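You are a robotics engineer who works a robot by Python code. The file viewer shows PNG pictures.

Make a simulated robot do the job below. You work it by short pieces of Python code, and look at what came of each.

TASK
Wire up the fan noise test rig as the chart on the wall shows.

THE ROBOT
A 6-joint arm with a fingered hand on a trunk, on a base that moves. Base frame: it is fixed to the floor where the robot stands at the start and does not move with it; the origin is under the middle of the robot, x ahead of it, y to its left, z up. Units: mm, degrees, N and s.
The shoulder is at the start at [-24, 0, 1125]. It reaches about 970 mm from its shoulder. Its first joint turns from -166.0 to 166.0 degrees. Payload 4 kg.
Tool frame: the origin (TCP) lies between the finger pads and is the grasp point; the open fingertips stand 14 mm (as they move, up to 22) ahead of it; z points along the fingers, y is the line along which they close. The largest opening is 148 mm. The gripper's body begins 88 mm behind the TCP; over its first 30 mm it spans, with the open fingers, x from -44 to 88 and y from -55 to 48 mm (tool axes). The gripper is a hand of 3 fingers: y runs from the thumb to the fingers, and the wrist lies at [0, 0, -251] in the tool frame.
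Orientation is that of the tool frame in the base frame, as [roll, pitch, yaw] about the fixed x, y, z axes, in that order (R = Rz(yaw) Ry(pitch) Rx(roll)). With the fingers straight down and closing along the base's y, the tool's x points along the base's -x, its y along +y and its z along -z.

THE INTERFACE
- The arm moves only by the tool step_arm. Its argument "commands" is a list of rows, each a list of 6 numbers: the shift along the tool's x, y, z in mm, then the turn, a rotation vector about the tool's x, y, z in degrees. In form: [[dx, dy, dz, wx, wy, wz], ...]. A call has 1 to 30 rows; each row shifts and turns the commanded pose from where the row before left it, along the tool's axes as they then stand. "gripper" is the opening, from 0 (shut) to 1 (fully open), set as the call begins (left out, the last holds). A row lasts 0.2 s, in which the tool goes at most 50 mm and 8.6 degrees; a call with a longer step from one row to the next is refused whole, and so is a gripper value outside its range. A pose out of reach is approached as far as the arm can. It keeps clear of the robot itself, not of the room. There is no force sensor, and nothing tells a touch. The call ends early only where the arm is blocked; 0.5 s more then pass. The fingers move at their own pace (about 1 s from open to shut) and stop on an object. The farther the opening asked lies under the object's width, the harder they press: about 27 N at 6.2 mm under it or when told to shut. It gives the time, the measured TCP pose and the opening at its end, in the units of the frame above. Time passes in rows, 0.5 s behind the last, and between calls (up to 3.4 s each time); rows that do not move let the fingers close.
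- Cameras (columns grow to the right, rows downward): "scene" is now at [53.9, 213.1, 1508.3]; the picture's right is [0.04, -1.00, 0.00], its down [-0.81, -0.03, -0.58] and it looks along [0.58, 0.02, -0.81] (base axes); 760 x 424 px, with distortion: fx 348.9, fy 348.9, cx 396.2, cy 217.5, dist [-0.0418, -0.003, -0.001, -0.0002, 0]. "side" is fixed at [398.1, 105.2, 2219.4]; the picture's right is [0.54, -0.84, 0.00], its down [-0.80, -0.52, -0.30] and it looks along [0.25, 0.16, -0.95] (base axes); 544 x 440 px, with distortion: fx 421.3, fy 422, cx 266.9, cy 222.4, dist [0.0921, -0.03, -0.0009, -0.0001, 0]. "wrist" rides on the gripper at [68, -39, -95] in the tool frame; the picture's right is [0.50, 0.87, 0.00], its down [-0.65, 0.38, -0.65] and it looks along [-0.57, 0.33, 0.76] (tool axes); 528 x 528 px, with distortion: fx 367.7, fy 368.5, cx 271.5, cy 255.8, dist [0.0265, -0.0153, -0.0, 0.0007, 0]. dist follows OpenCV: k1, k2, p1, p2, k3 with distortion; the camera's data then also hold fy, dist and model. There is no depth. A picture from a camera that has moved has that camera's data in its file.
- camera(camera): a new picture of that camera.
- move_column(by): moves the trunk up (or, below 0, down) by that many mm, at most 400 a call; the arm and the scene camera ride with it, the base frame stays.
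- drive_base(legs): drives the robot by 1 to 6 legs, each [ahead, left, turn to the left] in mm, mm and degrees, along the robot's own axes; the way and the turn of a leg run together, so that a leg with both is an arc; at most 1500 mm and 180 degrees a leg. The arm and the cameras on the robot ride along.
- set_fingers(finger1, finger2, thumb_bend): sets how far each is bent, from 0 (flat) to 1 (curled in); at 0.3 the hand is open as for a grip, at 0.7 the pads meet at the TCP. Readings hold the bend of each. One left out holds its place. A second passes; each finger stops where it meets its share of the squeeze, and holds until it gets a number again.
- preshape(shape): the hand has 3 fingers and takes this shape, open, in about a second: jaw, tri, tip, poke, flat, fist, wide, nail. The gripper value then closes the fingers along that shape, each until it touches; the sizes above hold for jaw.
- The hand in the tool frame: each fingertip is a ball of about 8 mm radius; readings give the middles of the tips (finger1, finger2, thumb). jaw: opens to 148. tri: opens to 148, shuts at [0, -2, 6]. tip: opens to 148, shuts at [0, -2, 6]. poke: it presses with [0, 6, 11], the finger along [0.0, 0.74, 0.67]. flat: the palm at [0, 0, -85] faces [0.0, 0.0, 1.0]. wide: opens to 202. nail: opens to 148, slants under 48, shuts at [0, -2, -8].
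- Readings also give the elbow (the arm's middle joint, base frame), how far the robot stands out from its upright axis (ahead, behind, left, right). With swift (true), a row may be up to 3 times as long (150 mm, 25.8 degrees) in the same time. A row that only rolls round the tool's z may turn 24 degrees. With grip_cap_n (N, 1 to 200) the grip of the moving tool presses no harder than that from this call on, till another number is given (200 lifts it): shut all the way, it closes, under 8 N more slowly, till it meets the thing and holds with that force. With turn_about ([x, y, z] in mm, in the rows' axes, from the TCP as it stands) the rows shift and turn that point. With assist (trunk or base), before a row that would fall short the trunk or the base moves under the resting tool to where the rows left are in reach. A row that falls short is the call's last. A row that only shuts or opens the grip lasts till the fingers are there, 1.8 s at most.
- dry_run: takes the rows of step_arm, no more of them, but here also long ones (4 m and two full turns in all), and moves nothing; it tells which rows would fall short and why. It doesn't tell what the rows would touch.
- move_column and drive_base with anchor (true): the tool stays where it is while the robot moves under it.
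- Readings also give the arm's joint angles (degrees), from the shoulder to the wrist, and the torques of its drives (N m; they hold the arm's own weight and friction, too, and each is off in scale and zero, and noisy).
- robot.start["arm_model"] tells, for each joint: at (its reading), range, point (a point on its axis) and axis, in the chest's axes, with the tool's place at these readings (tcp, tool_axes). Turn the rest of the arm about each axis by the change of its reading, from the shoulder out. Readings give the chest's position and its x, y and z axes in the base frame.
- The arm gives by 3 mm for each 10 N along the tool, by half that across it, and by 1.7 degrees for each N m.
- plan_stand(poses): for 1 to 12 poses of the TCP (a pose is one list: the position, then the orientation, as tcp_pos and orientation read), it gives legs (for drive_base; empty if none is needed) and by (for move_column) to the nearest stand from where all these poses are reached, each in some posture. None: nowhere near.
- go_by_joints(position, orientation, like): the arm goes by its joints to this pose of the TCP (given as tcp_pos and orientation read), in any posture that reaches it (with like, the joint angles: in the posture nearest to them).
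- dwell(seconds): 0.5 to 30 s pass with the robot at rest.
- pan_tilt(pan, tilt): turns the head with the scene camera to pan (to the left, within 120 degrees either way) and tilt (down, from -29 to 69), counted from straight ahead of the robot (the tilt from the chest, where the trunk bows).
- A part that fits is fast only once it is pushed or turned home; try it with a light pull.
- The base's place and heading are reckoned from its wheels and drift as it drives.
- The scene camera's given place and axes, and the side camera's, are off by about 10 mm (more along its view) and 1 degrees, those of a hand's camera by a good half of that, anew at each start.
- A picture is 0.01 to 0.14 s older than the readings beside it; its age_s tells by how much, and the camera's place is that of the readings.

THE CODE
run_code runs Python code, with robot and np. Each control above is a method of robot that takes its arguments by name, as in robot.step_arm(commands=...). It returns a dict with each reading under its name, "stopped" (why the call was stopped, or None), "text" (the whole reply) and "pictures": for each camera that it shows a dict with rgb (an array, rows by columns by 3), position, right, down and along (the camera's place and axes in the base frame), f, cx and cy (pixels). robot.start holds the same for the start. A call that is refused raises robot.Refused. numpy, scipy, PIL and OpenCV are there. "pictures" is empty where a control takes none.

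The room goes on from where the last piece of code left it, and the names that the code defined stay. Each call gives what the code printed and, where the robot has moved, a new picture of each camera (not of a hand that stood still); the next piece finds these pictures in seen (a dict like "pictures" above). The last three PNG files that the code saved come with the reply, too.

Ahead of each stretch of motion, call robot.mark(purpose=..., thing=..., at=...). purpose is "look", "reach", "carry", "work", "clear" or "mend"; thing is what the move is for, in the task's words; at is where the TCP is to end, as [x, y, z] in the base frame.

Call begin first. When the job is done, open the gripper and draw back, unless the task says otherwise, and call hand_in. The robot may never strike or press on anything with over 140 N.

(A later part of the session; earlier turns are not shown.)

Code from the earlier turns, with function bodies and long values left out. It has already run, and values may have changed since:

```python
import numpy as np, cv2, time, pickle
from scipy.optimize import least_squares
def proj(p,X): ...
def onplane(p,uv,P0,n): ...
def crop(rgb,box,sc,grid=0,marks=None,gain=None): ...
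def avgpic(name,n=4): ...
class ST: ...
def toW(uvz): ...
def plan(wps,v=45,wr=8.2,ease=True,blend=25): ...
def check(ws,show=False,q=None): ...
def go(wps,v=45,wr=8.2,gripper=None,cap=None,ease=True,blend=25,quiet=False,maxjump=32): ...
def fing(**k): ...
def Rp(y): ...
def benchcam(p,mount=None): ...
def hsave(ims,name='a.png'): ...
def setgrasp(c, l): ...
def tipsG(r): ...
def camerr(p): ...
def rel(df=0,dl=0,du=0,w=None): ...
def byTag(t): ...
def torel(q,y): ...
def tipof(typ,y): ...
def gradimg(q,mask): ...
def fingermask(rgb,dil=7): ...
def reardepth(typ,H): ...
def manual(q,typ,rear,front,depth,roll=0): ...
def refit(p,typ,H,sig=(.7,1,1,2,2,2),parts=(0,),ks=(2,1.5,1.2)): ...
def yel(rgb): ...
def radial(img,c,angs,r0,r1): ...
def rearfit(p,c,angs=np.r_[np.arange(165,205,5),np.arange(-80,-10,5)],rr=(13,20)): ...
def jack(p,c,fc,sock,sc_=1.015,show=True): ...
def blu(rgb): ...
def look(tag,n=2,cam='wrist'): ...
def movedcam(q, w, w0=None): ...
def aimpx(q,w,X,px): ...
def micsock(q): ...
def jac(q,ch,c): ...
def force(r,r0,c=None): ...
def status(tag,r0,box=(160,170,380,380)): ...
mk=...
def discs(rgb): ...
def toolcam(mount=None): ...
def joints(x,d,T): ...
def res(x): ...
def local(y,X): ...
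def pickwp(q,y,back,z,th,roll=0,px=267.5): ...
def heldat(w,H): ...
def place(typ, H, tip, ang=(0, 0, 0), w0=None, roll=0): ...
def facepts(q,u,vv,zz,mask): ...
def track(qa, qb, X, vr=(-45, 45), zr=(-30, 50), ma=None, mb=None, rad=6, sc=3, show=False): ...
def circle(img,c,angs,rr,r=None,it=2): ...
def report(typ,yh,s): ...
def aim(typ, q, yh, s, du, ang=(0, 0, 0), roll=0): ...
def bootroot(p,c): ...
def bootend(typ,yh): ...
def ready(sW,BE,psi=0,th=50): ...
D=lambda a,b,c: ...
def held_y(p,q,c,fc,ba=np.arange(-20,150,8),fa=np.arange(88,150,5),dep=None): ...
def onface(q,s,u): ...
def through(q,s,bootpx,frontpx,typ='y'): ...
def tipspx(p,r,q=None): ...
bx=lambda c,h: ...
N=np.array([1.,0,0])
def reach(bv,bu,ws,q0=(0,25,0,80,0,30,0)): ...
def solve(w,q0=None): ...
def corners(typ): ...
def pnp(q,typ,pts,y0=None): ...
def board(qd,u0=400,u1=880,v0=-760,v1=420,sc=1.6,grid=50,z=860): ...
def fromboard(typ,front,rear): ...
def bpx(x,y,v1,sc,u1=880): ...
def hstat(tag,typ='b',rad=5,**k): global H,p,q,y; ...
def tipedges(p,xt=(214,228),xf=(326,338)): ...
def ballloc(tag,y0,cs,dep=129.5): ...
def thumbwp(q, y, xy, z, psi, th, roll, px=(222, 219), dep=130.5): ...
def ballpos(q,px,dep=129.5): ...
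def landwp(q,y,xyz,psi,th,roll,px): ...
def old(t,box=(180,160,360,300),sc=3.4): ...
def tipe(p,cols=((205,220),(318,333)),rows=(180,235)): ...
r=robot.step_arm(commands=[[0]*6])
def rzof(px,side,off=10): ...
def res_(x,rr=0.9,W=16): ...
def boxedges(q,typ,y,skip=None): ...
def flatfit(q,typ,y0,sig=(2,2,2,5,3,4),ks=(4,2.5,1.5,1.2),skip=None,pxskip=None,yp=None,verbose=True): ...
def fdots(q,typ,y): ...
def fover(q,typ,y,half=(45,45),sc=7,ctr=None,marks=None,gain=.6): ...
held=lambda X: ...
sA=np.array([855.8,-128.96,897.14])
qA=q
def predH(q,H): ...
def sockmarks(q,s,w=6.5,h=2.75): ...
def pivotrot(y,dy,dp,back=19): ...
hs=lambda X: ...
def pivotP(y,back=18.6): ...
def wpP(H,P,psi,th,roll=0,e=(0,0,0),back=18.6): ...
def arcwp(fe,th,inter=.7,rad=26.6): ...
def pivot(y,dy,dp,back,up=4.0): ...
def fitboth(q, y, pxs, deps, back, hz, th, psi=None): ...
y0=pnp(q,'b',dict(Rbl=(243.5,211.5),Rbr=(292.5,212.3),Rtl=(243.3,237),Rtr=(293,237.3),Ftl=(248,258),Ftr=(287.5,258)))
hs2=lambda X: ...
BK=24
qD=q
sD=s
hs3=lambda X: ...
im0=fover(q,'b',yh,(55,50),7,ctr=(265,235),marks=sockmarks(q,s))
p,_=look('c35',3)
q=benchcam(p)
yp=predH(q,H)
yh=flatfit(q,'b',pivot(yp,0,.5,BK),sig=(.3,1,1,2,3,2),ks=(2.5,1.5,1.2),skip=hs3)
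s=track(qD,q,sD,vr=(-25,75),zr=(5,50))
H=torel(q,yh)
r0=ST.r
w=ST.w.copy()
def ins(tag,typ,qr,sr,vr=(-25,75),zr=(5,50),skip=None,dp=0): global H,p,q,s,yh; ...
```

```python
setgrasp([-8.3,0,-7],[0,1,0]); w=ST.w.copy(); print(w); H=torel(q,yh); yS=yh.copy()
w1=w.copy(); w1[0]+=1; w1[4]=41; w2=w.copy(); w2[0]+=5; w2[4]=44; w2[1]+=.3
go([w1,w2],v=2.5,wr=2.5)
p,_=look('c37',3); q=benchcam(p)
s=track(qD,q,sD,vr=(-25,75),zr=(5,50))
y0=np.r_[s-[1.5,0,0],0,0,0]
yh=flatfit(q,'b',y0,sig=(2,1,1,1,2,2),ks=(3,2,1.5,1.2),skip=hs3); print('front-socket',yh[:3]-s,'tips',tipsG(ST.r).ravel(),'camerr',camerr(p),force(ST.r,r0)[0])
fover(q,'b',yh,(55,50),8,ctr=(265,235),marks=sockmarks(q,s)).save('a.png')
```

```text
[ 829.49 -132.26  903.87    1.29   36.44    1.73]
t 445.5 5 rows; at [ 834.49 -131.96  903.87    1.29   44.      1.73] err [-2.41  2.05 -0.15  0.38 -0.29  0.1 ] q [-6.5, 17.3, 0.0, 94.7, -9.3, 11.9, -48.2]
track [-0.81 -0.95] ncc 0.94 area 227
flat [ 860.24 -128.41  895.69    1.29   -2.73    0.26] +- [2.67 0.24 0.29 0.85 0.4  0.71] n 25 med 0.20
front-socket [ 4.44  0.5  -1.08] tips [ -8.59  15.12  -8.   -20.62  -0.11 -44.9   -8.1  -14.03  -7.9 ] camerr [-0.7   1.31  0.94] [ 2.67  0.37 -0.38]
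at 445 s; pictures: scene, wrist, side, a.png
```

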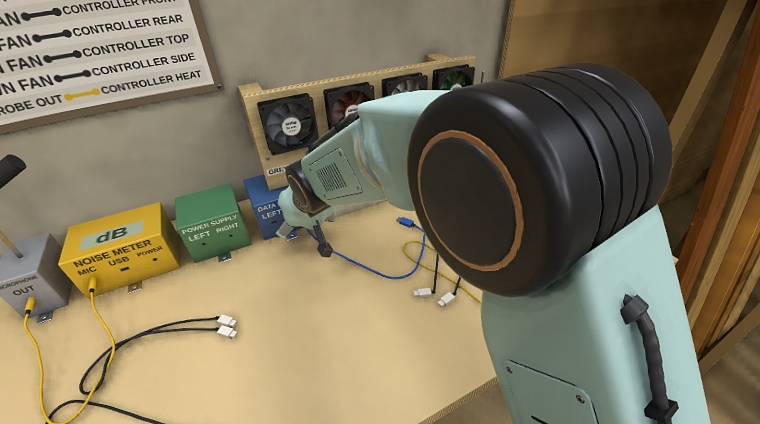

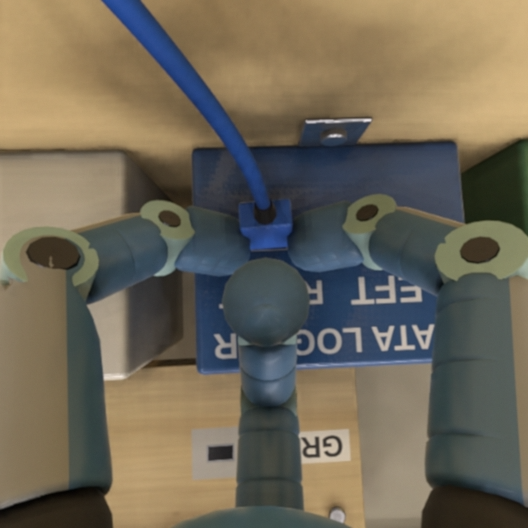

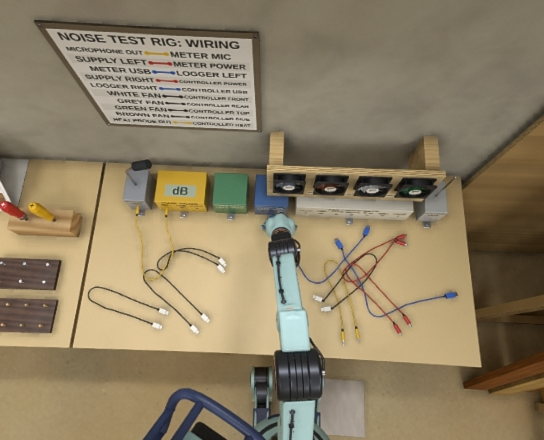

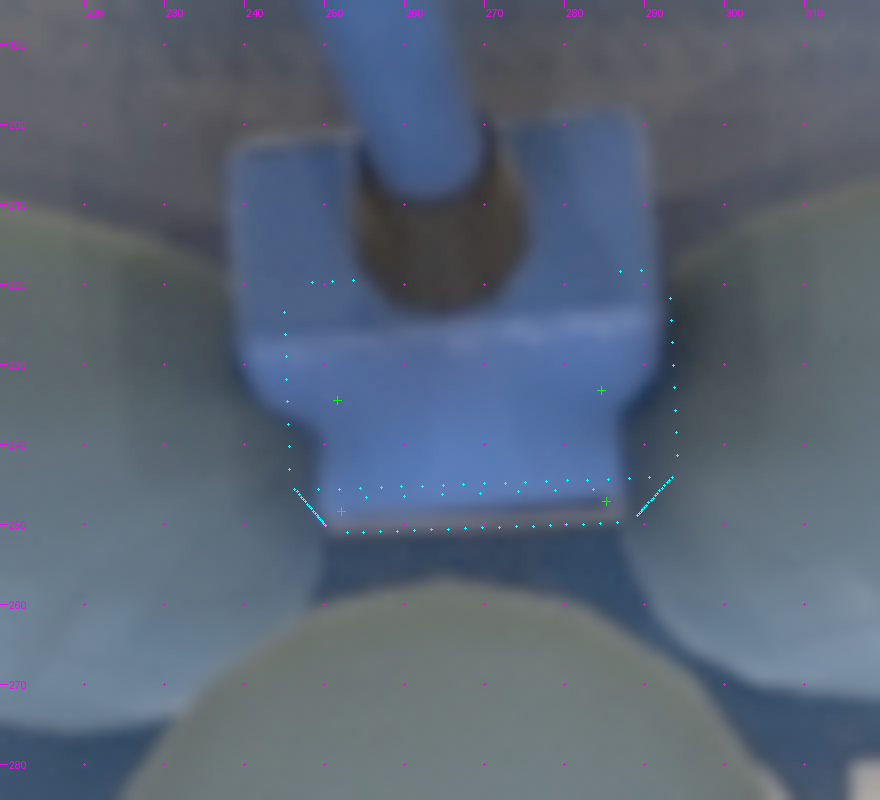

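```python
y0=pnp(q,'b',dict(Rbl=(238,202.3),Rbr=(289.8,198.3),Rtl=(239.3,228.3),Rtr=(291.5,224.5),Ftl=(247.5,248.8),Ftr=(289.3,246.5)))
yh=flatfit(q,'b',y0,sig=(3,2,2,3,4,3),ks=(2,1.5,1.2),skip=lambda X:-24<X[0]<-1.5); print('theta_eff',ST.w[4]-yh[4],'front-socket',yh[:3]-s,'tip-socket',tipof('b',yh)-s)
for px in [(222,247),(314,243)]:
    X=ballpos(q,px,120); print(X,(X-yh[:3])@Rp(yh))
ps=avgpic('scene',4)
hsave([fover(q,'b',yh,(55,50),8,ctr=(265,230),marks=sockmarks(q,s)),crop(ps['rgb'],(265,205,335,260),12,gain=.7)],'a.png')
for t in ('c34','c35','c36','c37'):
    qq=benchcam(byTag(t)['pics']['wrist']); print(t,qq['position'])
```

```text
pnp [ 853.32 -129.21  895.39    2.74    6.77   -1.41] rms 0.45
flat [ 850.39 -129.15  895.94    2.99    6.63   -3.04] +- [0.57 0.95 0.1  2.05 0.25 0.57] n 60 med 0.20
theta_eff 37.368085348715205 front-socket [-5.41 -0.24 -0.82] tip-socket [2.43 0.17 0.09]
[ 832.35 -144.76  901.29] [-18.09 -15.03   6.7 ]
[ 831.37 -114.74  901.25] [-17.51  14.97   8.19]
c34 [ 695.82 -128.87  932.71]
c35 [ 703.8  -131.82  930.24]
c36 [ 711.41 -132.73  931.34]
c37 [ 712.7  -132.63  915.63]
at 445 s; pictures: a.png
```

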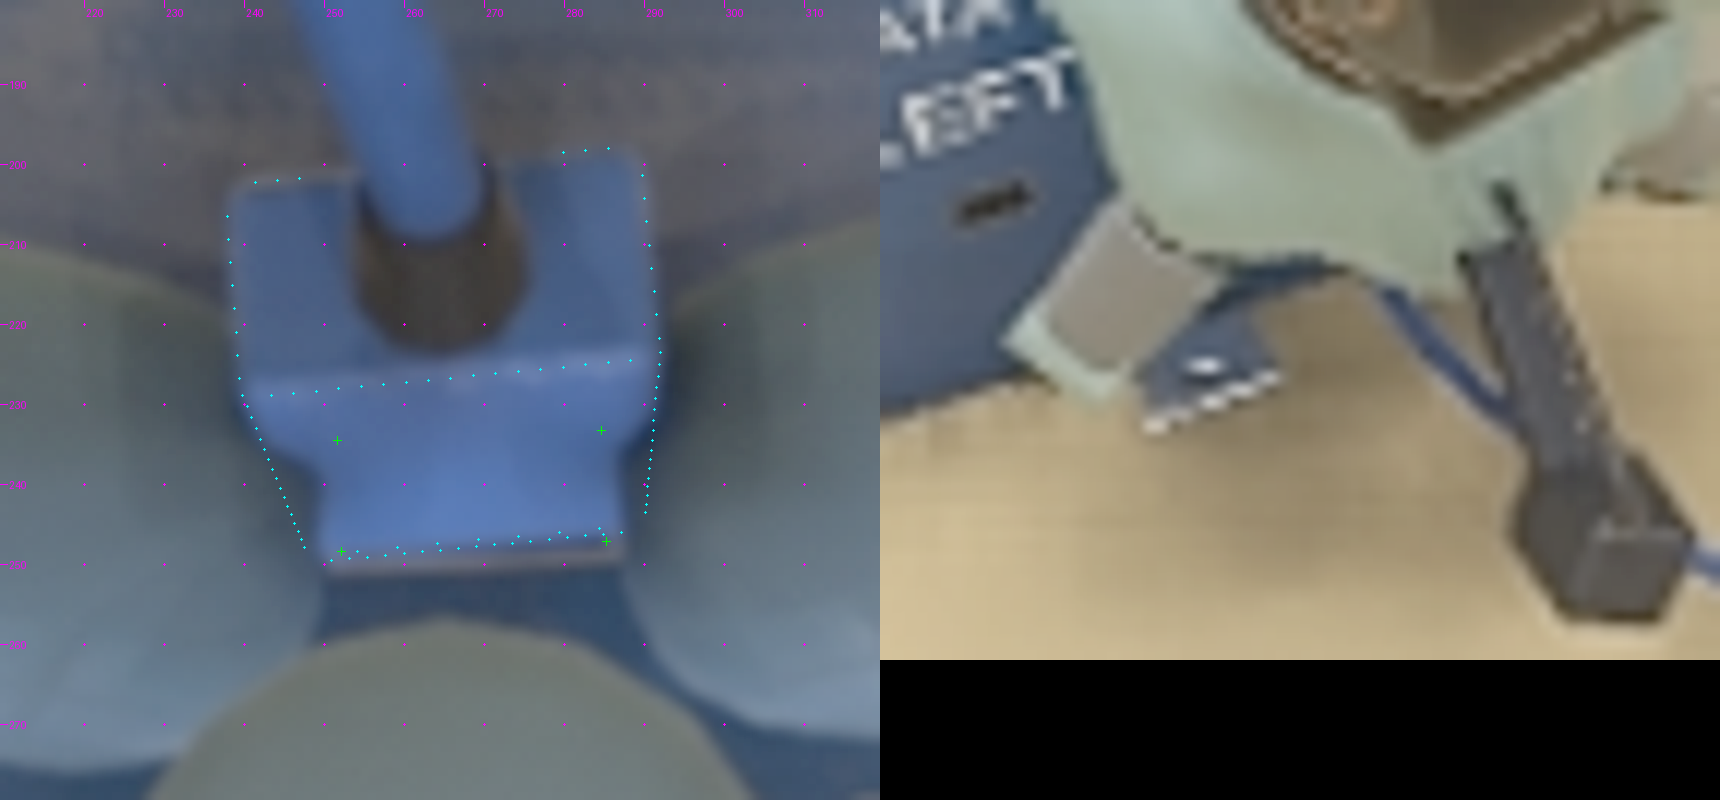

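```python
robot.mark(purpose='clear',thing='blue plug',at=list(np.round(toW(ST.w[:3]),0)))
fing(finger1=0.52,thumb_bend=0.48)
p,_=look('c38',3); q=benchcam(p); print(camerr(p))
crop(p['rgb'],(170,130,370,300),5,grid=10,gain=.6).save('a.png')
```

```text
bend [0.56, 1.0, 0.41] tips [-16.73  30.22   1.9  -20.62  -0.11 -44.9  -20.29 -33.55  -0.5 ] gap 47.9 
[-0.06  1.4   0.74]
at 447 s; pictures: scene, wrist, side, a.png
```

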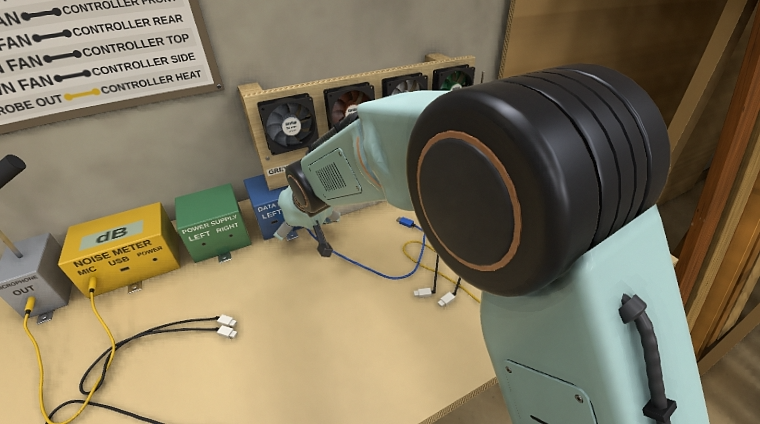

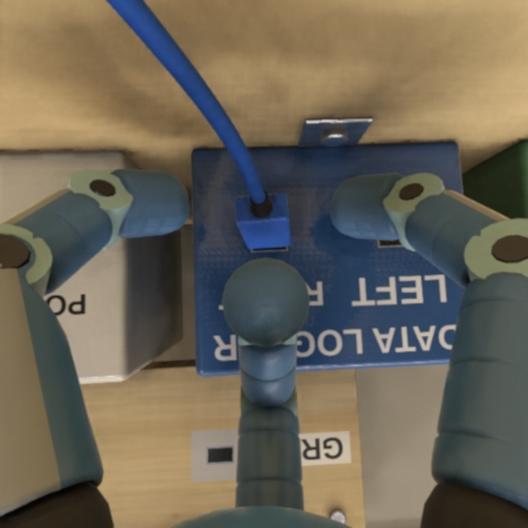

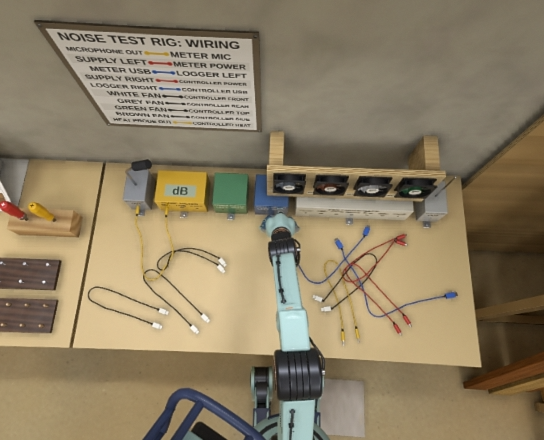

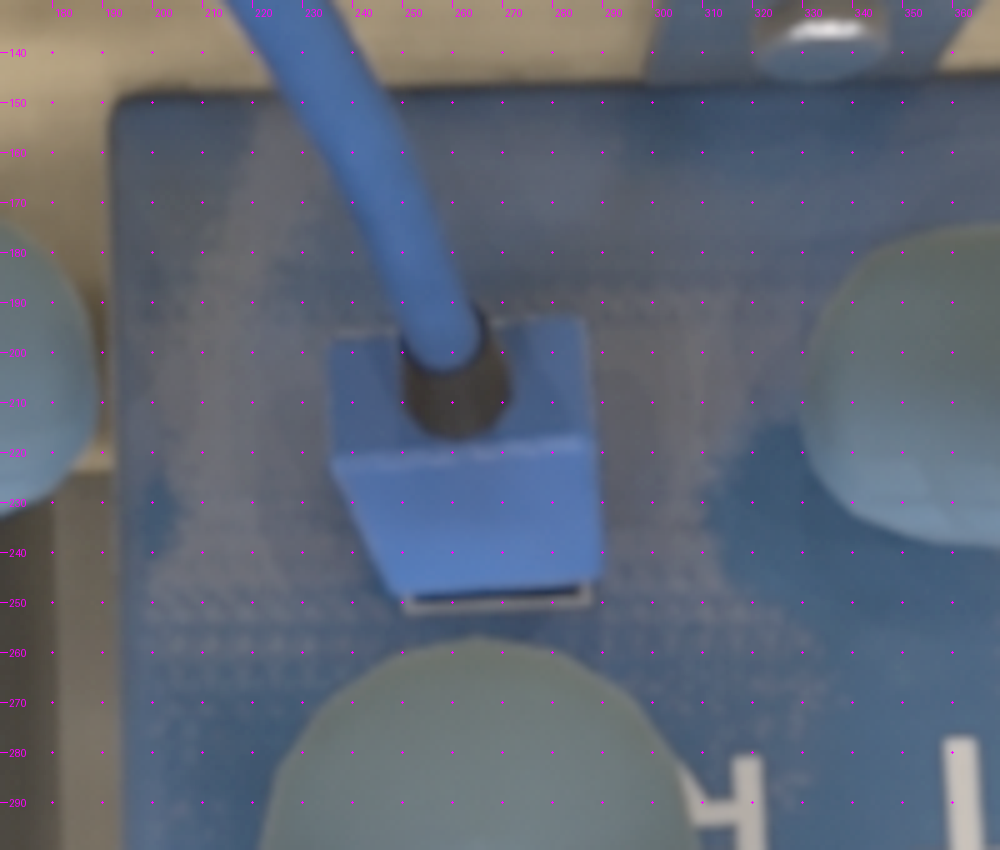

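```python
s=track(qD,q,sD,vr=(-25,75),zr=(5,50)); qE=q; sE=s
y0=pnp(q,'b',dict(Rbl=(235,196.5),Rbr=(286.5,192.5),Rtl=(236,222.5),Rtr=(288,218),Ftl=(246.5,248.5),Ftr=(290,245.5)))
yh=flatfit(q,'b',y0,sig=(3,2,2,3,4,3),ks=(2,1.5,1.2)); print('front-socket',yh[:3]-s,'tip-socket',tipof('b',yh)-s)
im0=fover(q,'b',yh,(55,50),6,marks=sockmarks(q,s))
BP=yh[:3]+Rp(yh)@np.array([-28.1-11,0,0]); print(BP)
setgrasp([-6.5,0,3],[-1,19,9.5]); print(ST.w)
w=np.r_[BP-camerr(p)*[1,1,0]+[0,0,3],1.5,37,0]; w=aimpx(q,w,BP,(270,235)); print(w)
qq=movedcam(q,w); print('depth',(BP-qq['position'])@qq['along'])
check(plan([rel(-9,0,0,ST.w),w],v=8,wr=4.5),show=True)
im0.save('a.png')
old_=[crop(byTag(t)['pics']['wrist']['rgb'],(200,180,340,300),4,grid=10,gain=.6) for t in ('a27','a28','a30')]; hsave(old_,'b.png')
```

```text
track [-0.79 -0.61] ncc 0.94 area 238
pnp [ 852.73 -129.21  895.15    4.62   10.25   -1.58] rms 0.46
flat [ 849.91 -129.11  895.74    4.96   10.07   -1.83] +- [0.41 0.08 0.07 0.21 0.21 0.5 ] n 90 med 0.14
front-socket [-5.89 -0.23 -1.36] tip-socket [1.86 0.44 0.02]
[ 811.55 -132.44  888.9 ]
[ 842.72 -131.59  897.93  -15.72   47.34  -19.08]
[ 811.71 -137.37  890.1     1.5    37.      0.  ]
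depth 131.6764149339722
[ 840.51 -130.97  897.93  -15.72   47.34  -19.08] [ -6.52  17.22   0.    95.94 -14.36   9.39 -43.63] 0.0
[ 834.09 -129.58  897.71  -15.23   47.04  -18.54] [ -6.37  16.41   0.    97.32  -9.81   8.74 -48.03] 0.0
[ 829.8  -130.72  896.44  -12.44   45.37  -15.45] [ -4.09  16.12   0.    97.76  26.32  10.15 -84.12] 0.0
[ 826.22 -132.03  895.19   -9.68   43.72  -12.39] [  -1.79   16.25    0.     97.62   46.25   14.52 -104.14] 0.0
[ 822.69 -133.33  893.95   -6.96   42.08   -9.38] [   0.45   16.71    0.     97.04   55.24   19.93 -113.29] 0.0
[ 819.2  -134.61  892.73   -4.28   40.47   -6.4 ] [   2.59   17.48    0.     96.05   59.46   25.67 -117.7 ] 0.0
[ 815.76 -135.88  891.52   -1.62   38.88   -3.46] [   4.6    18.55    0.     94.66   61.42   31.51 -119.87] 0.0
[ 812.75 -136.98  890.47    0.69   37.48   -0.89] [   6.24   19.73    0.     93.11   62.15   36.66 -120.78] 0.0
[ 811.71 -137.37  890.1     1.5    37.      0.  ] [   6.79   20.19    0.     92.5    62.26   38.45 -120.95] 0.0
at 447 s; pictures: a.png, b.png
```

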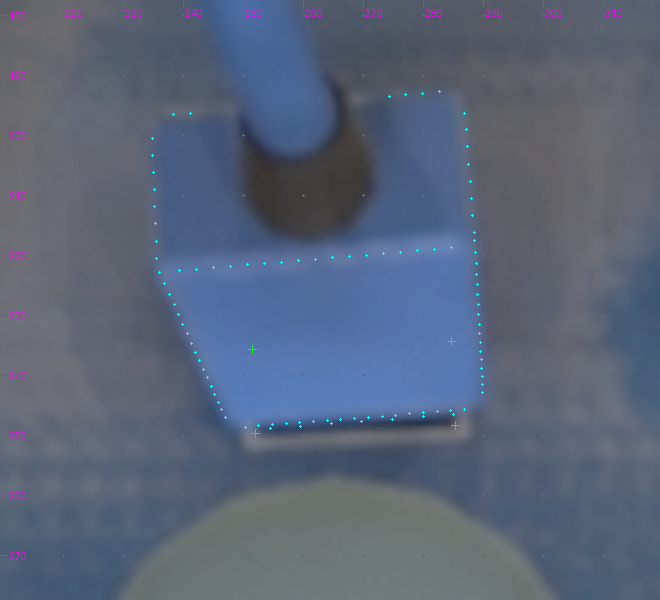

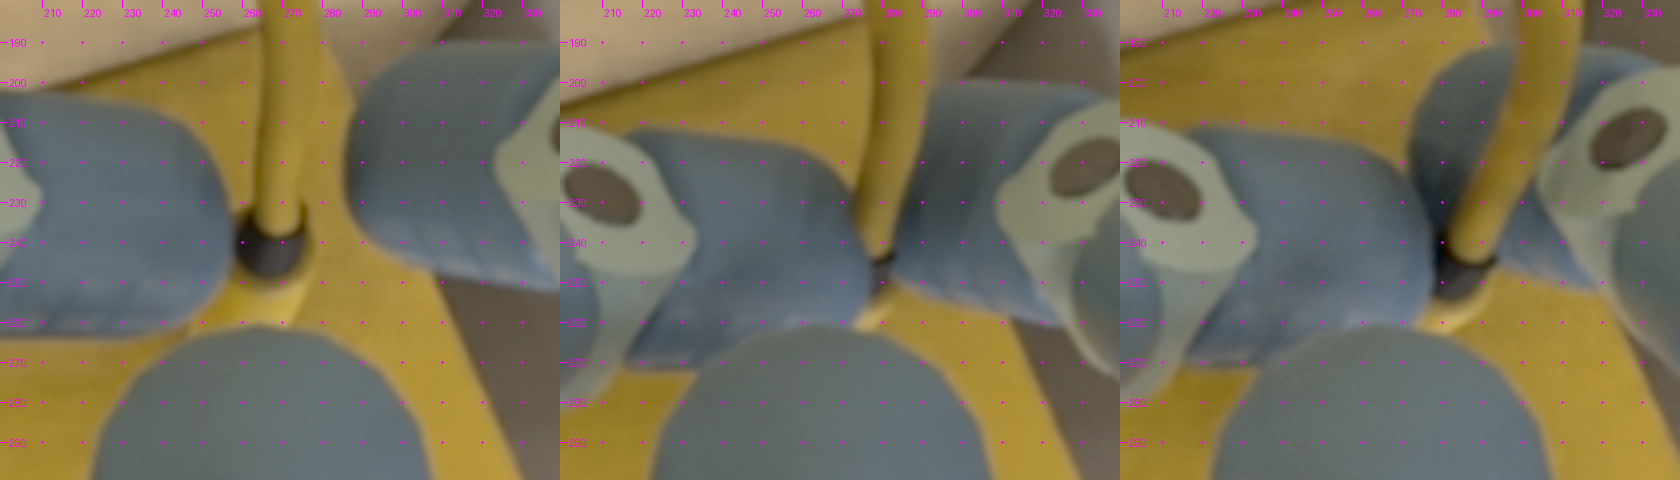

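```python
yE=yh.copy()
BP=yh[:3]+Rp(yh)@np.array([-28.1-12,0,0.5]); w=aimpx(q,w,BP,(271.5,229)); print(w)
robot.mark(purpose='reach',thing='blue plug',at=list(np.round(toW(w[:3]),0)))
go([rel(-9,0,0,ST.w),w],v=9,wr=4.5,cap=30)
p,_=look('c39',3); q=benchcam(p); print(tipsG(ST.r).ravel(),camerr(p))
yh=flatfit(q,'b',yE,sig=(1,2,2,3,3,2),ks=(4,2.5,1.5,1.2))
fover(q,'b',yh,(90,60),6,ctr=(268,230),marks=[(271.5,229)]).save('a.png')
```

```text
[ 811.74 -138.48  892.05    1.5    37.      0.  ]
[ 840.31 -130.91  897.93  -15.72   47.34  -19.08] [ -6.53  17.19   0.    95.99 -14.43   9.37 -43.56] 0.0
[ 833.35 -129.68  897.66  -14.92   46.86  -18.19] [ -6.13  16.32   0.    97.45  -5.51   8.68 -52.31] 0.0
[ 829.46 -131.07  896.72  -12.17   45.21  -15.15] [ -3.84  16.08   0.    97.75  28.97  10.55 -86.79] 0.0
[ 825.95 -132.54  895.79   -9.46   43.58  -12.15] [  -1.56   16.22    0.     97.54   47.1    15.03 -105.01] 0.0
[ 822.48 -133.99  894.88   -6.79   41.98   -9.18] [   0.66   16.68    0.     96.92   55.38   20.42 -113.45] 0.0
[ 819.06 -135.42  893.98   -4.15   40.39   -6.26] [   2.78   17.44    0.     95.9    59.32   26.12 -117.58] 0.0
[ 815.67 -136.83  893.09   -1.54   38.82   -3.37] [   4.77   18.49    0.     94.48   61.18   31.89 -119.64] 0.0
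[ 812.75 -138.05  892.32    0.72   37.47   -0.87] [   6.39   19.63    0.     92.94   61.88   36.94 -120.5 ] 0.0
[ 811.74 -138.48  892.05    1.5    37.      0.  ] [   6.92   20.08    0.     92.34   61.98   38.68 -120.66] 0.0
Traceback (most recent call last):
  File "code292", line 4, in <module>
    go([rel(-9,0,0,ST.w),w],v=9,wr=4.5,cap=30)
    ~~^^^^^^^^^^^^^^^^^^^^^^^^^^^^^^^^^^^^^^^^
Exception: IK trouble 0.0 34.5
at 447 s; pictures: none, as the robot has not moved
```

```python
go([rel(-9,0,0,ST.w),w],v=9,wr=3.8,cap=30,maxjump=36)
p,_=look('c39',3); q=benchcam(p); print(tipsG(ST.r).ravel(),camerr(p))
yh=flatfit(q,'b',yE,sig=(1,2,2,3,3,2),ks=(4,2.5,1.5,1.2))
fover(q,'b',yh,(90,60),6,ctr=(268,230),marks=[(271.5,229)]).save('a.png')
```

```text
t 449.0 10 rows; at [ 811.74 -138.48  892.05    1.5    37.      0.  ] err [-1.24  2.67  0.55  0.43  1.2   0.2 ] q [6.8, 19.7, 0.0, 92.7, 61.9, 39.0, -120.5]
[-20.34  35.76   6.3  -20.62  -0.11 -44.9  -18.7  -32.39  -1.  ] [0.86 1.89 0.27]
flat [ 850.13 -128.86  896.2     3.67   12.08   -2.67] +- [0.64 0.49 0.56 1.17 1.24 0.82] n 58 med 0.14
at 449 s; pictures: scene, wrist, side, a.png
```

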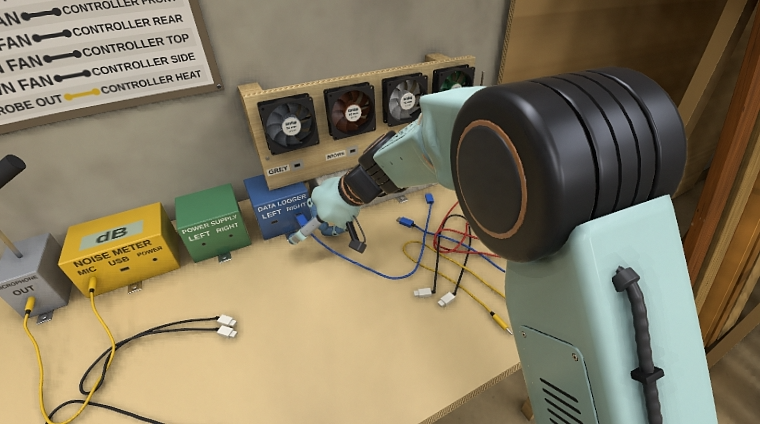

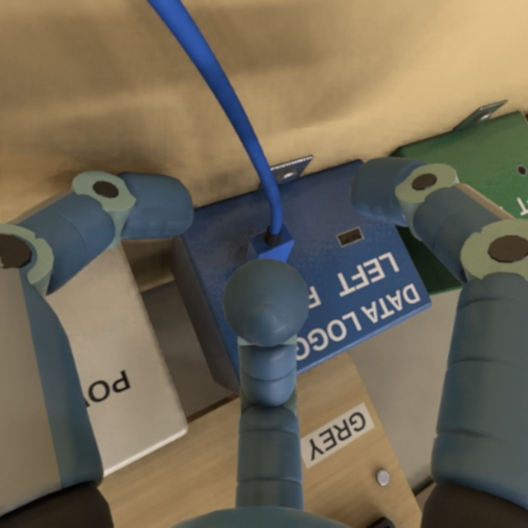

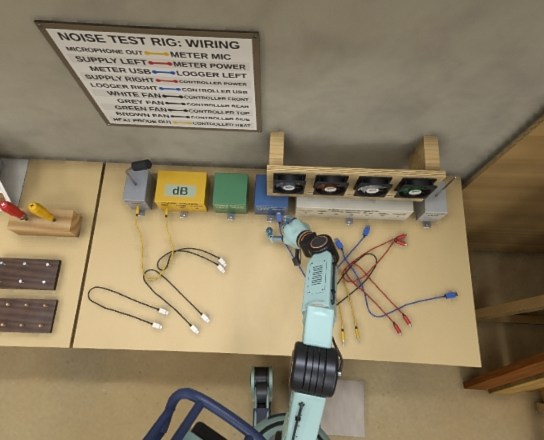

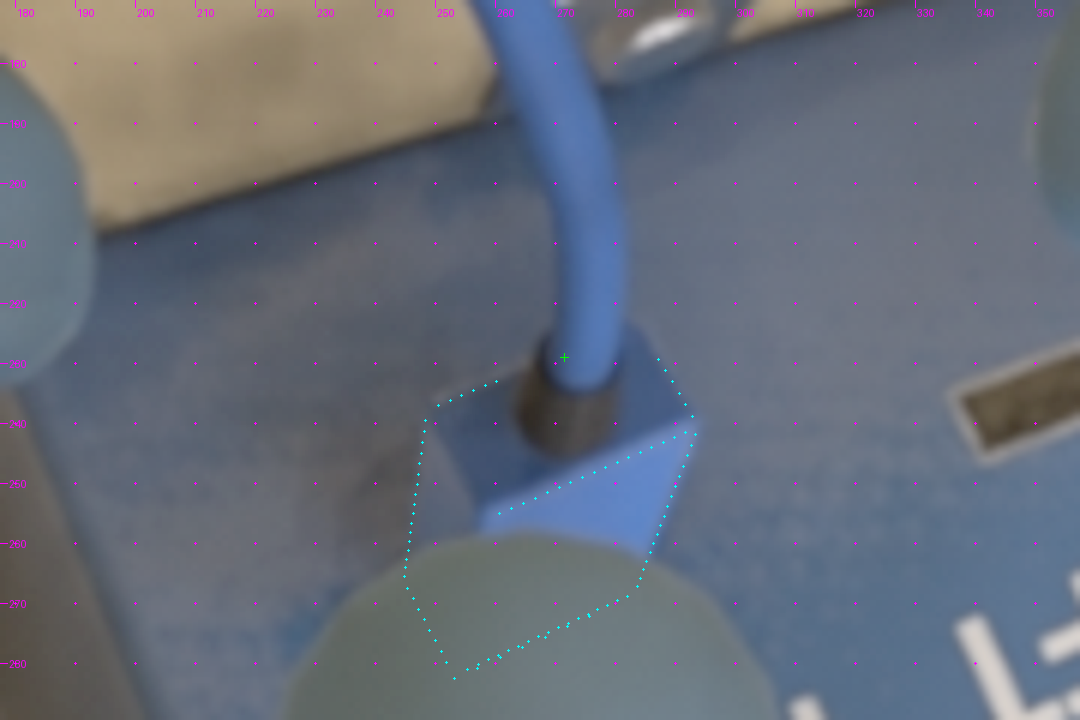

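```python
yh[4]=11.5
M=ballpos(q,(271.5,229),127.5); print('mid in plug frame',(M-yh[:3])@Rp(yh))
go([rel(0,1.0,0)],v=3)
fing(finger1=0.673,thumb_bend=0.64)
p,_=look('c40',3); q=benchcam(p); print(camerr(p))
crop(p['rgb'],(190,170,350,290),6,grid=10,gain=.6).save('a.png')
```

```text
mid in plug frame [-42.39  -3.11   1.85]
t 449.7 1 rows; at [ 811.71 -137.48  892.05    1.5    37.      0.  ] err [-1.32  2.44  0.04  0.33  1.37  0.1 ] q [6.7, 19.7, 0.0, 92.8, 61.9, 38.8, -120.6]
bend [0.65, 1.0, 0.65] tips [ -8.01  15.13   5.5  -20.62  -0.11 -44.9   -6.18  -9.71  -2.1 ] gap 10.0 
[-0.27  1.69  1.27]
at 451 s; pictures: scene, wrist, side, a.png
```

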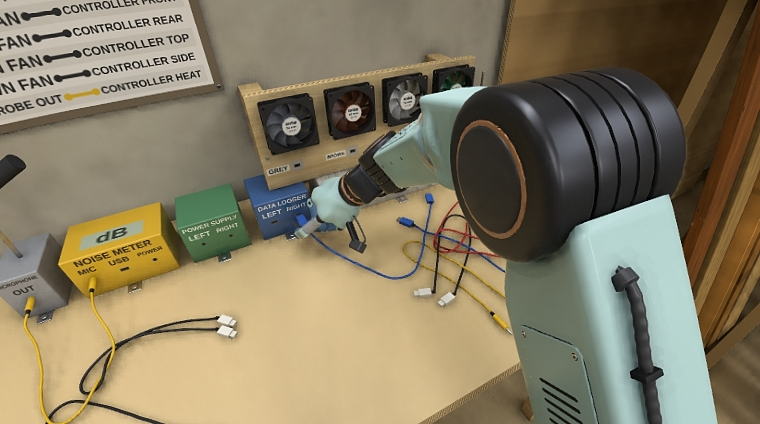

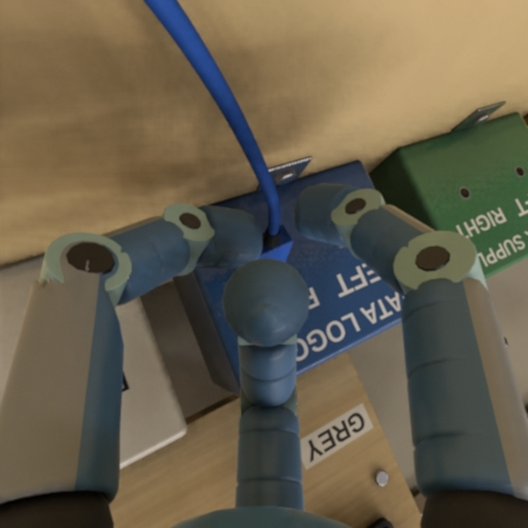

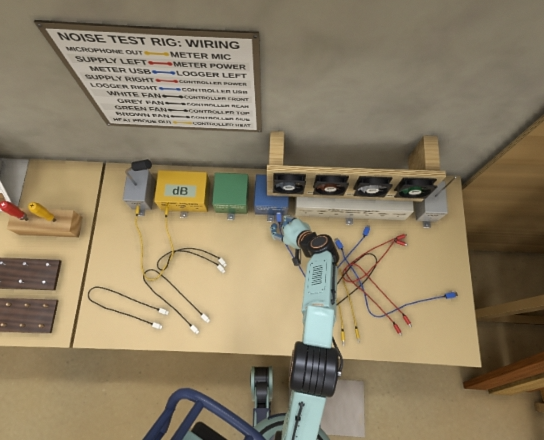

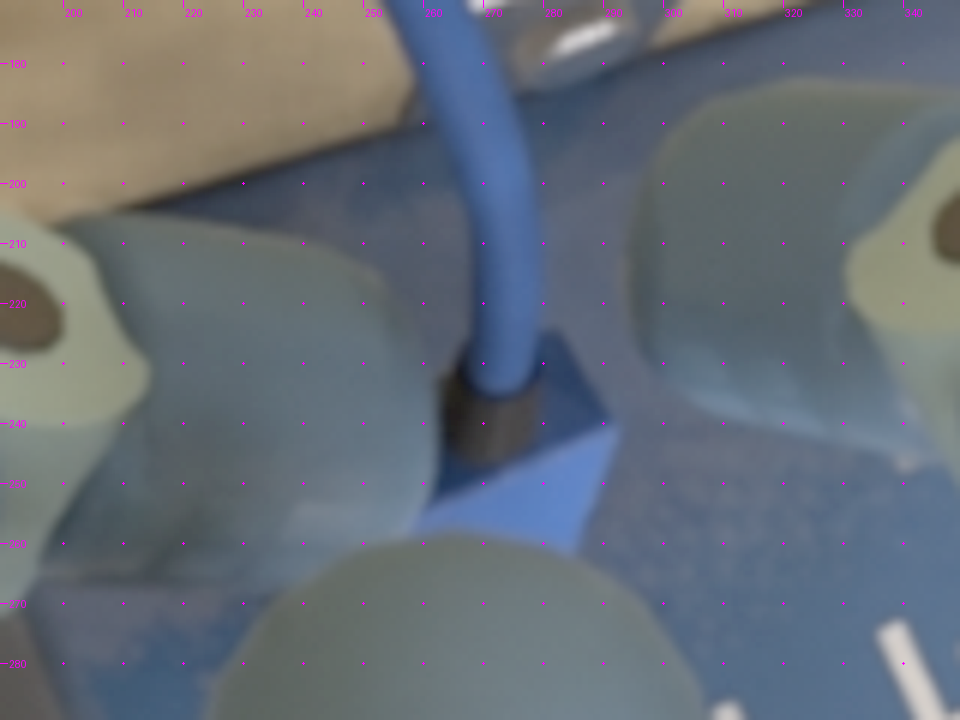

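```python
r0=ST.r; w0=ST.w.copy()
robot.mark(purpose='work',thing='blue plug into LOGGER RIGHT',at=list(np.round(toW(w0[:3]+[17,4,6]),0)))
go([w0+[5.5,1.6,0.8,0,0,0],w0+[11,3.2,4.5,0,0,0]],v=2.5,blend=3)
p,_=look('c41',3); q=benchcam(p); print(tipsG(ST.r).ravel(),camerr(p),force(ST.r,r0)[0])
crop(p['rgb'],(190,170,350,290),6,grid=10,gain=.6).save('a.png')
```

```text
t 452.5 7 rows; at [ 822.71 -134.28  896.55    1.5    37.      0.  ] err [-5.53  4.81  2.36  0.67  1.1   0.04] q [6.1, 20.5, 0.0, 90.3, 59.9, 39.5, -117.9]
[ -2.25  15.5    6.6  -20.62  -0.11 -44.9   -4.01  -7.15  -3.7 ] [-2.9   4.33  2.17] [10.68 -2.58 -0.07]
at 453 s; pictures: scene, wrist, side, a.png
```

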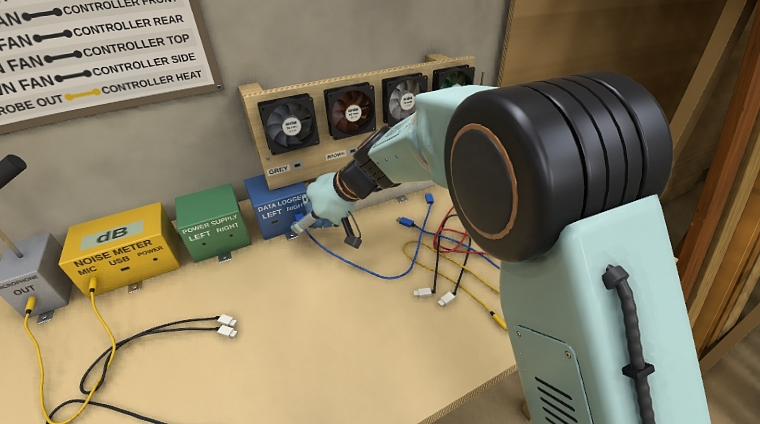

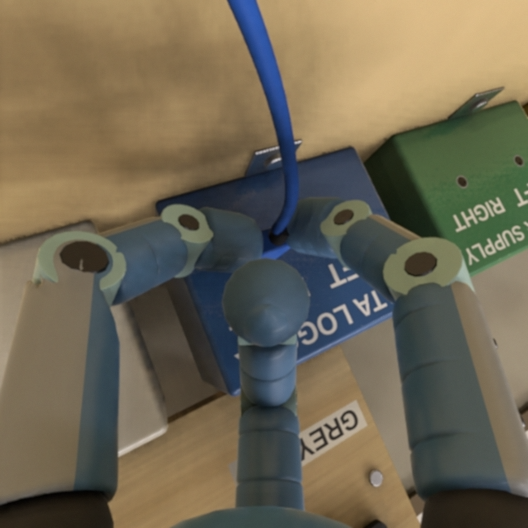

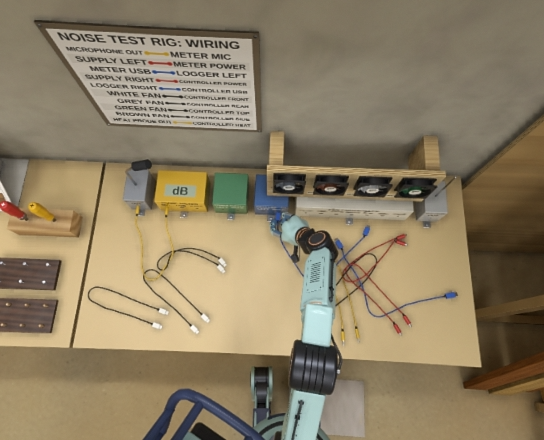

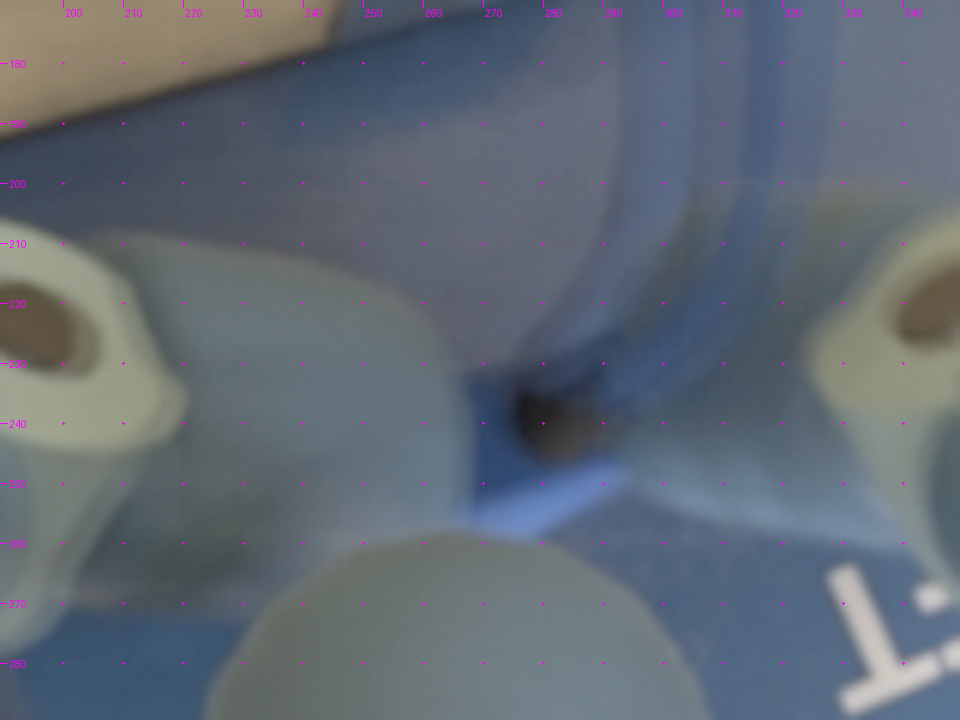

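```python
p,r=look('c42',3); q=benchcam(p); print(r['time'],camerr(p),r.keys())
s=track(qE,q,sE,vr=(-25,75),zr=(-35,50))
mk=[]
for du in (0,-3,-6):
    yy=np.r_[s+[du,0,0],0,0,0]; mk+=list(proj(q,np.array([[-27.8,-7,4.2],[-27.8,7,4.2]])+yy[:3]))
ps=avgpic('scene',3)
hsave([crop(p['rgb'],(220,190,330,280),8,grid=10,gain=.6,marks=mk),crop(ps['rgb'],(270,195,340,255),12,gain=.7)],'a.png'); print(np.array(mk))
```

```text
Traceback (most recent call last):
  File "code296", line 1, in <module>
    p,r=look('c42',3); q=benchcam(p); print(r['time'],camerr(p),r.keys())
                                            ~^^^^^^^^
KeyError: 'time'
at 453 s; pictures: none, as the robot has not moved
```

```python
print(camerr(p),r.keys(),r['text'][:300])
s=track(qE,q,sE,vr=(-25,75),zr=(-35,50))
mk=[]
for du in (0,-3,-6):
    yy=np.r_[s+[du,0,0],0,0,0]; mk+=list(proj(q,np.array([[-27.8,-7,4.2],[-27.8,7,4.2]])+yy[:3]))
ps=avgpic('scene',3)
hsave([crop(p['rgb'],(220,190,330,280),8,grid=10,gain=.6,marks=mk),crop(ps['rgb'],(270,195,340,255),12,gain=.7)],'a.png'); print(np.array(mk))
```

```text
[-1.97  2.96  2.47] dict_keys(['stopped', 'text', 'taken', 'pictures']) taken
track [1.02 0.44] ncc 0.84 area 1470
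[[254.1  257.84]
 [286.98 245.63]
 [255.94 255.77]
 [289.43 243.39]
 [257.86 253.61]
 [291.98 241.04]]
at 453 s; pictures: a.png
```

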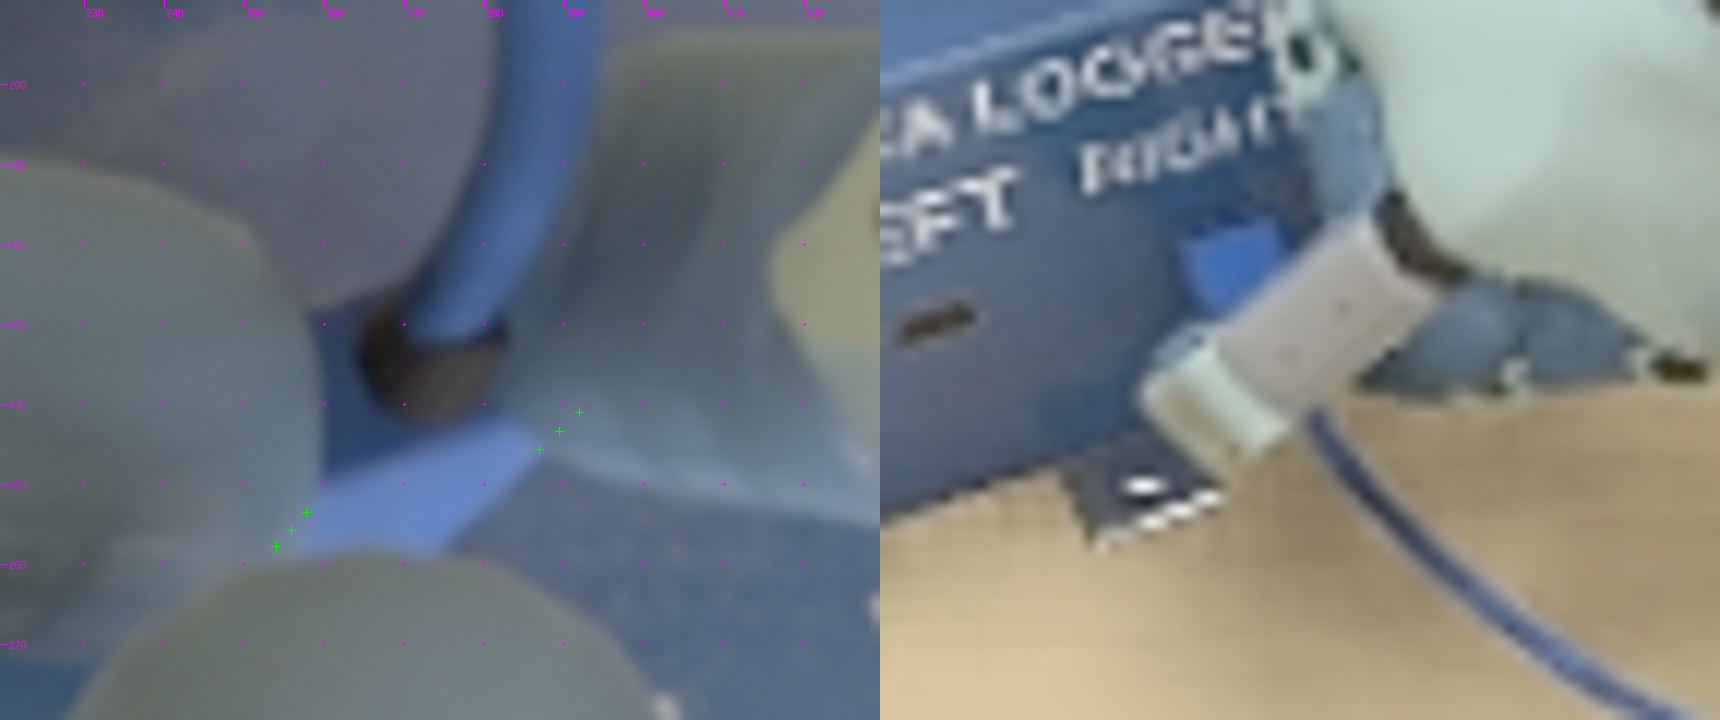

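```python
go([ST.w+[5,-0.5,0,0,0,0]],v=2.5)
print(force(ST.r,r0)[0])
p,r=look('c43',1); p,r=look('c43',1); q=benchcam(p); print(tipsG(ST.r).ravel(),camerr(p))
s=track(qE,q,sE,vr=(-25,75),zr=(-35,50))
mk=[]
for du in (0,-3,-6):
    yy=np.r_[s+[du,0,0],0,0,0]; mk+=list(proj(q,np.array([[-27.8,-7,4.2],[-27.8,7,4.2]])+yy[:3]))
ps=avgpic('scene',3)
hsave([crop(p['rgb'],(220,190,330,280),8,grid=10,gain=.6,marks=mk),crop(ps['rgb'],(270,195,340,255),12,gain=.7)],'a.png')
```

```text
t 454.2 4 rows; at [ 827.71 -134.78  896.55    1.5    37.      0.  ] err [-4.36  5.72  2.46  0.6   1.06  0.17] q [6.1, 21.3, 0.0, 88.8, 59.3, 39.8, -117.0]
[ 9.75 -4.16 -1.64]
[-10.96  16.02   8.2  -20.62  -0.11 -44.9   -8.13 -13.09  -1.8 ] [-3.07  3.36  2.47]
track [1.56 0.84] ncc 0.78 area 1591
at 454 s; pictures: scene, wrist, side, a.png
```

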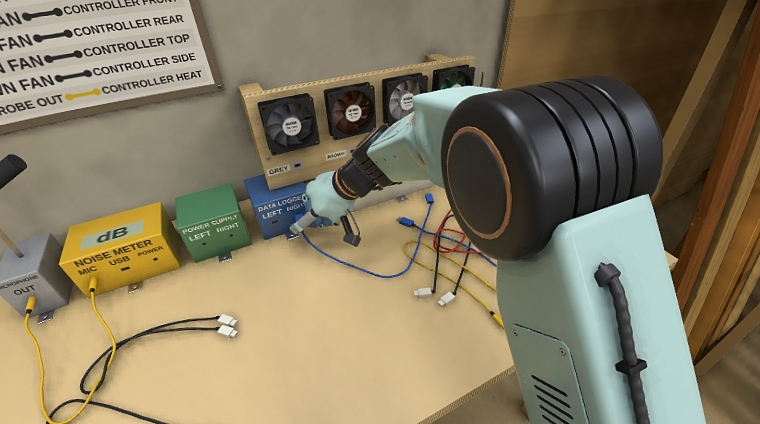

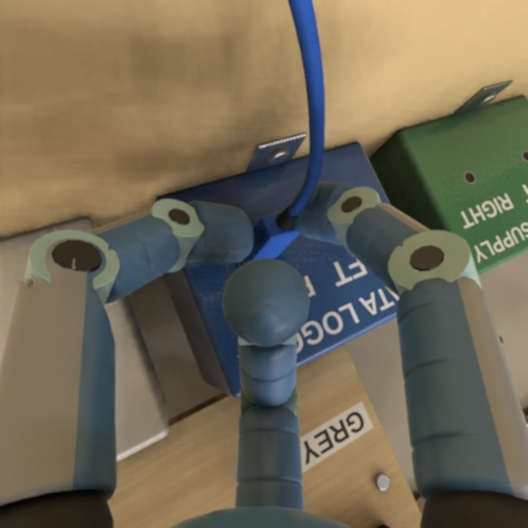

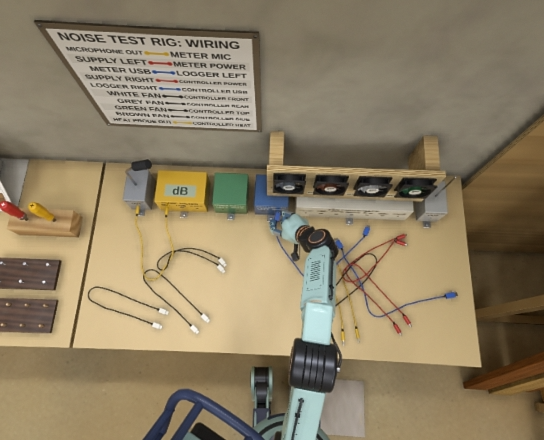

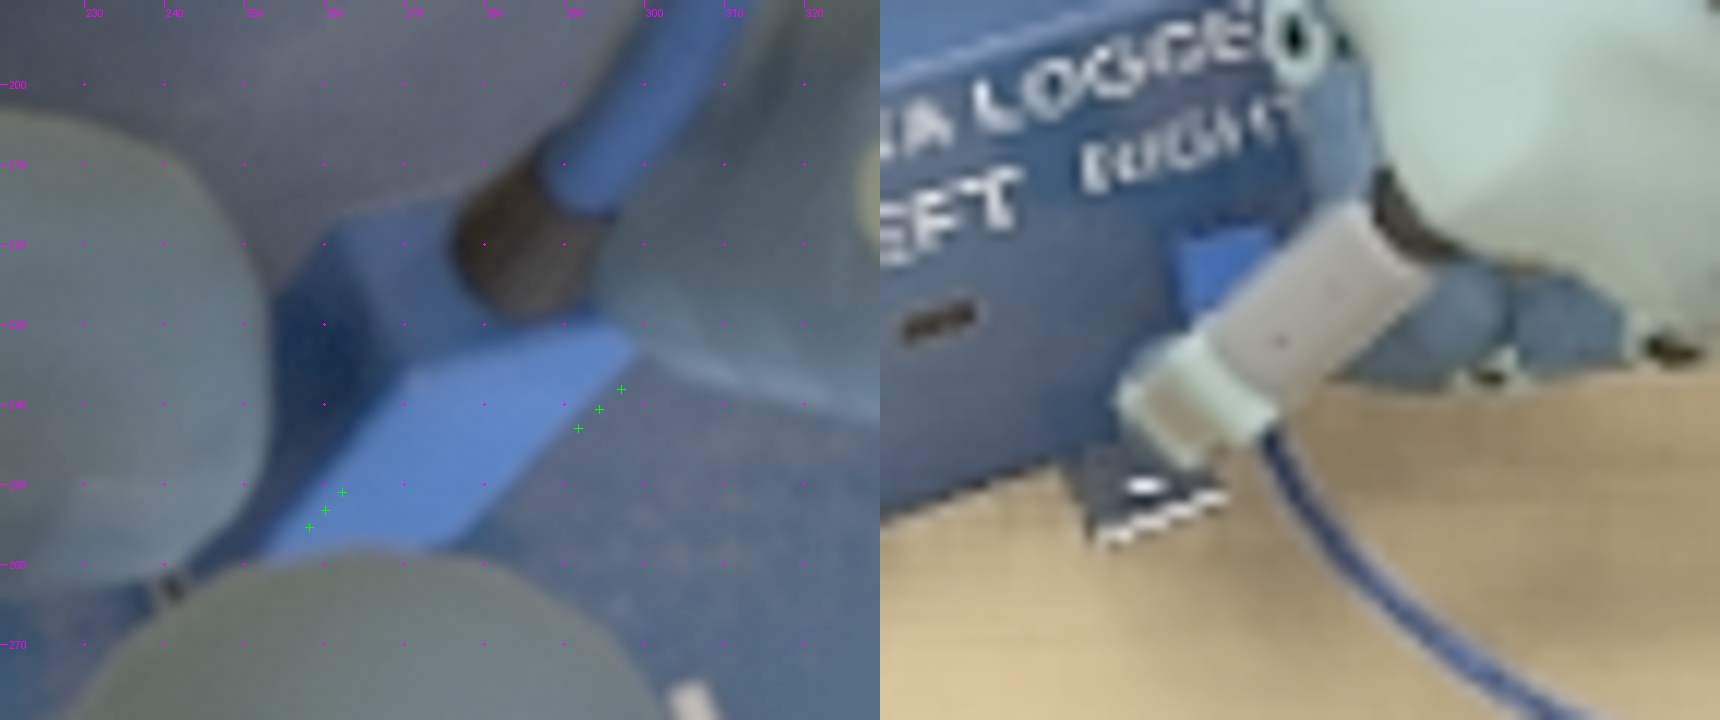

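```python
p,r=look('c44',2); q=benchcam(p)
s=track(qE,q,sE,vr=(-25,75),zr=(-35,50))
y0=np.r_[s+[-5.5,0.8,-1.3],-8,12,0]
y0=pnp(q,'b',dict(Rbl=(261,217),Rtl=(269.5,237),Rtr=(303,228),Ftr=(272,262)),y0) if False else y0
def tipcon(z): return tipof('b',z)-s
X=corners('b'); obs_={'Rbl':(260.5,217),'Rtl':(269,237)}
f_=lambda z: np.r_[np.concatenate([proj(q,(X[k]@Rp(z).T+z[:3])[None])[0]-v for k,v in obs_.items()]),(tipcon(z)-[2,0,0])/[1.5,.4,.4],z[5]/3]
y0=least_squares(f_,y0).x; print(y0)
yh=flatfit(q,'b',y0,sig=(2,1,1,4,4,3),ks=(2.5,1.5,1.2),pxskip=lambda U:(U[:,1]>257)|(U[:,0]>296)|(U[:,0]<254)); print('tip-socket',tipcon(yh))
fover(q,'b',yh,(55,45),9,ctr=(272,240),marks=sockmarks(q,s)).save('a.png')
q9=byTag('c9b')['pics']['wrist']['rgb']; q11=byTag('c11')['pics']['wrist']['rgb']; q27=byTag('c27')['pics']['wrist']['rgb']; q14=byTag('c14')['pics']['wrist']['rgb']
hsave([crop(q9,(168,310,212,340),10,gain=.45),crop(q11,(166,303,210,333),10,gain=.45),crop(q14,(153,311,197,341),10,gain=.45),crop(q27,(213,130,257,160),10,gain=.45)],'b.png')
```

```text
track [1.56 0.84] ncc 0.78 area 1591
[ 850.67 -126.17  897.24   -8.35    5.27    1.68]
flat [ 853.08 -126.35  897.03  -10.35    5.23    1.52] +- [1.38 0.86 0.42 1.81 0.88 1.13] n 38 med 0.07
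tip-socket [ 5.02 -0.44 -0.18]
at 454 s; pictures: a.png, b.png
```

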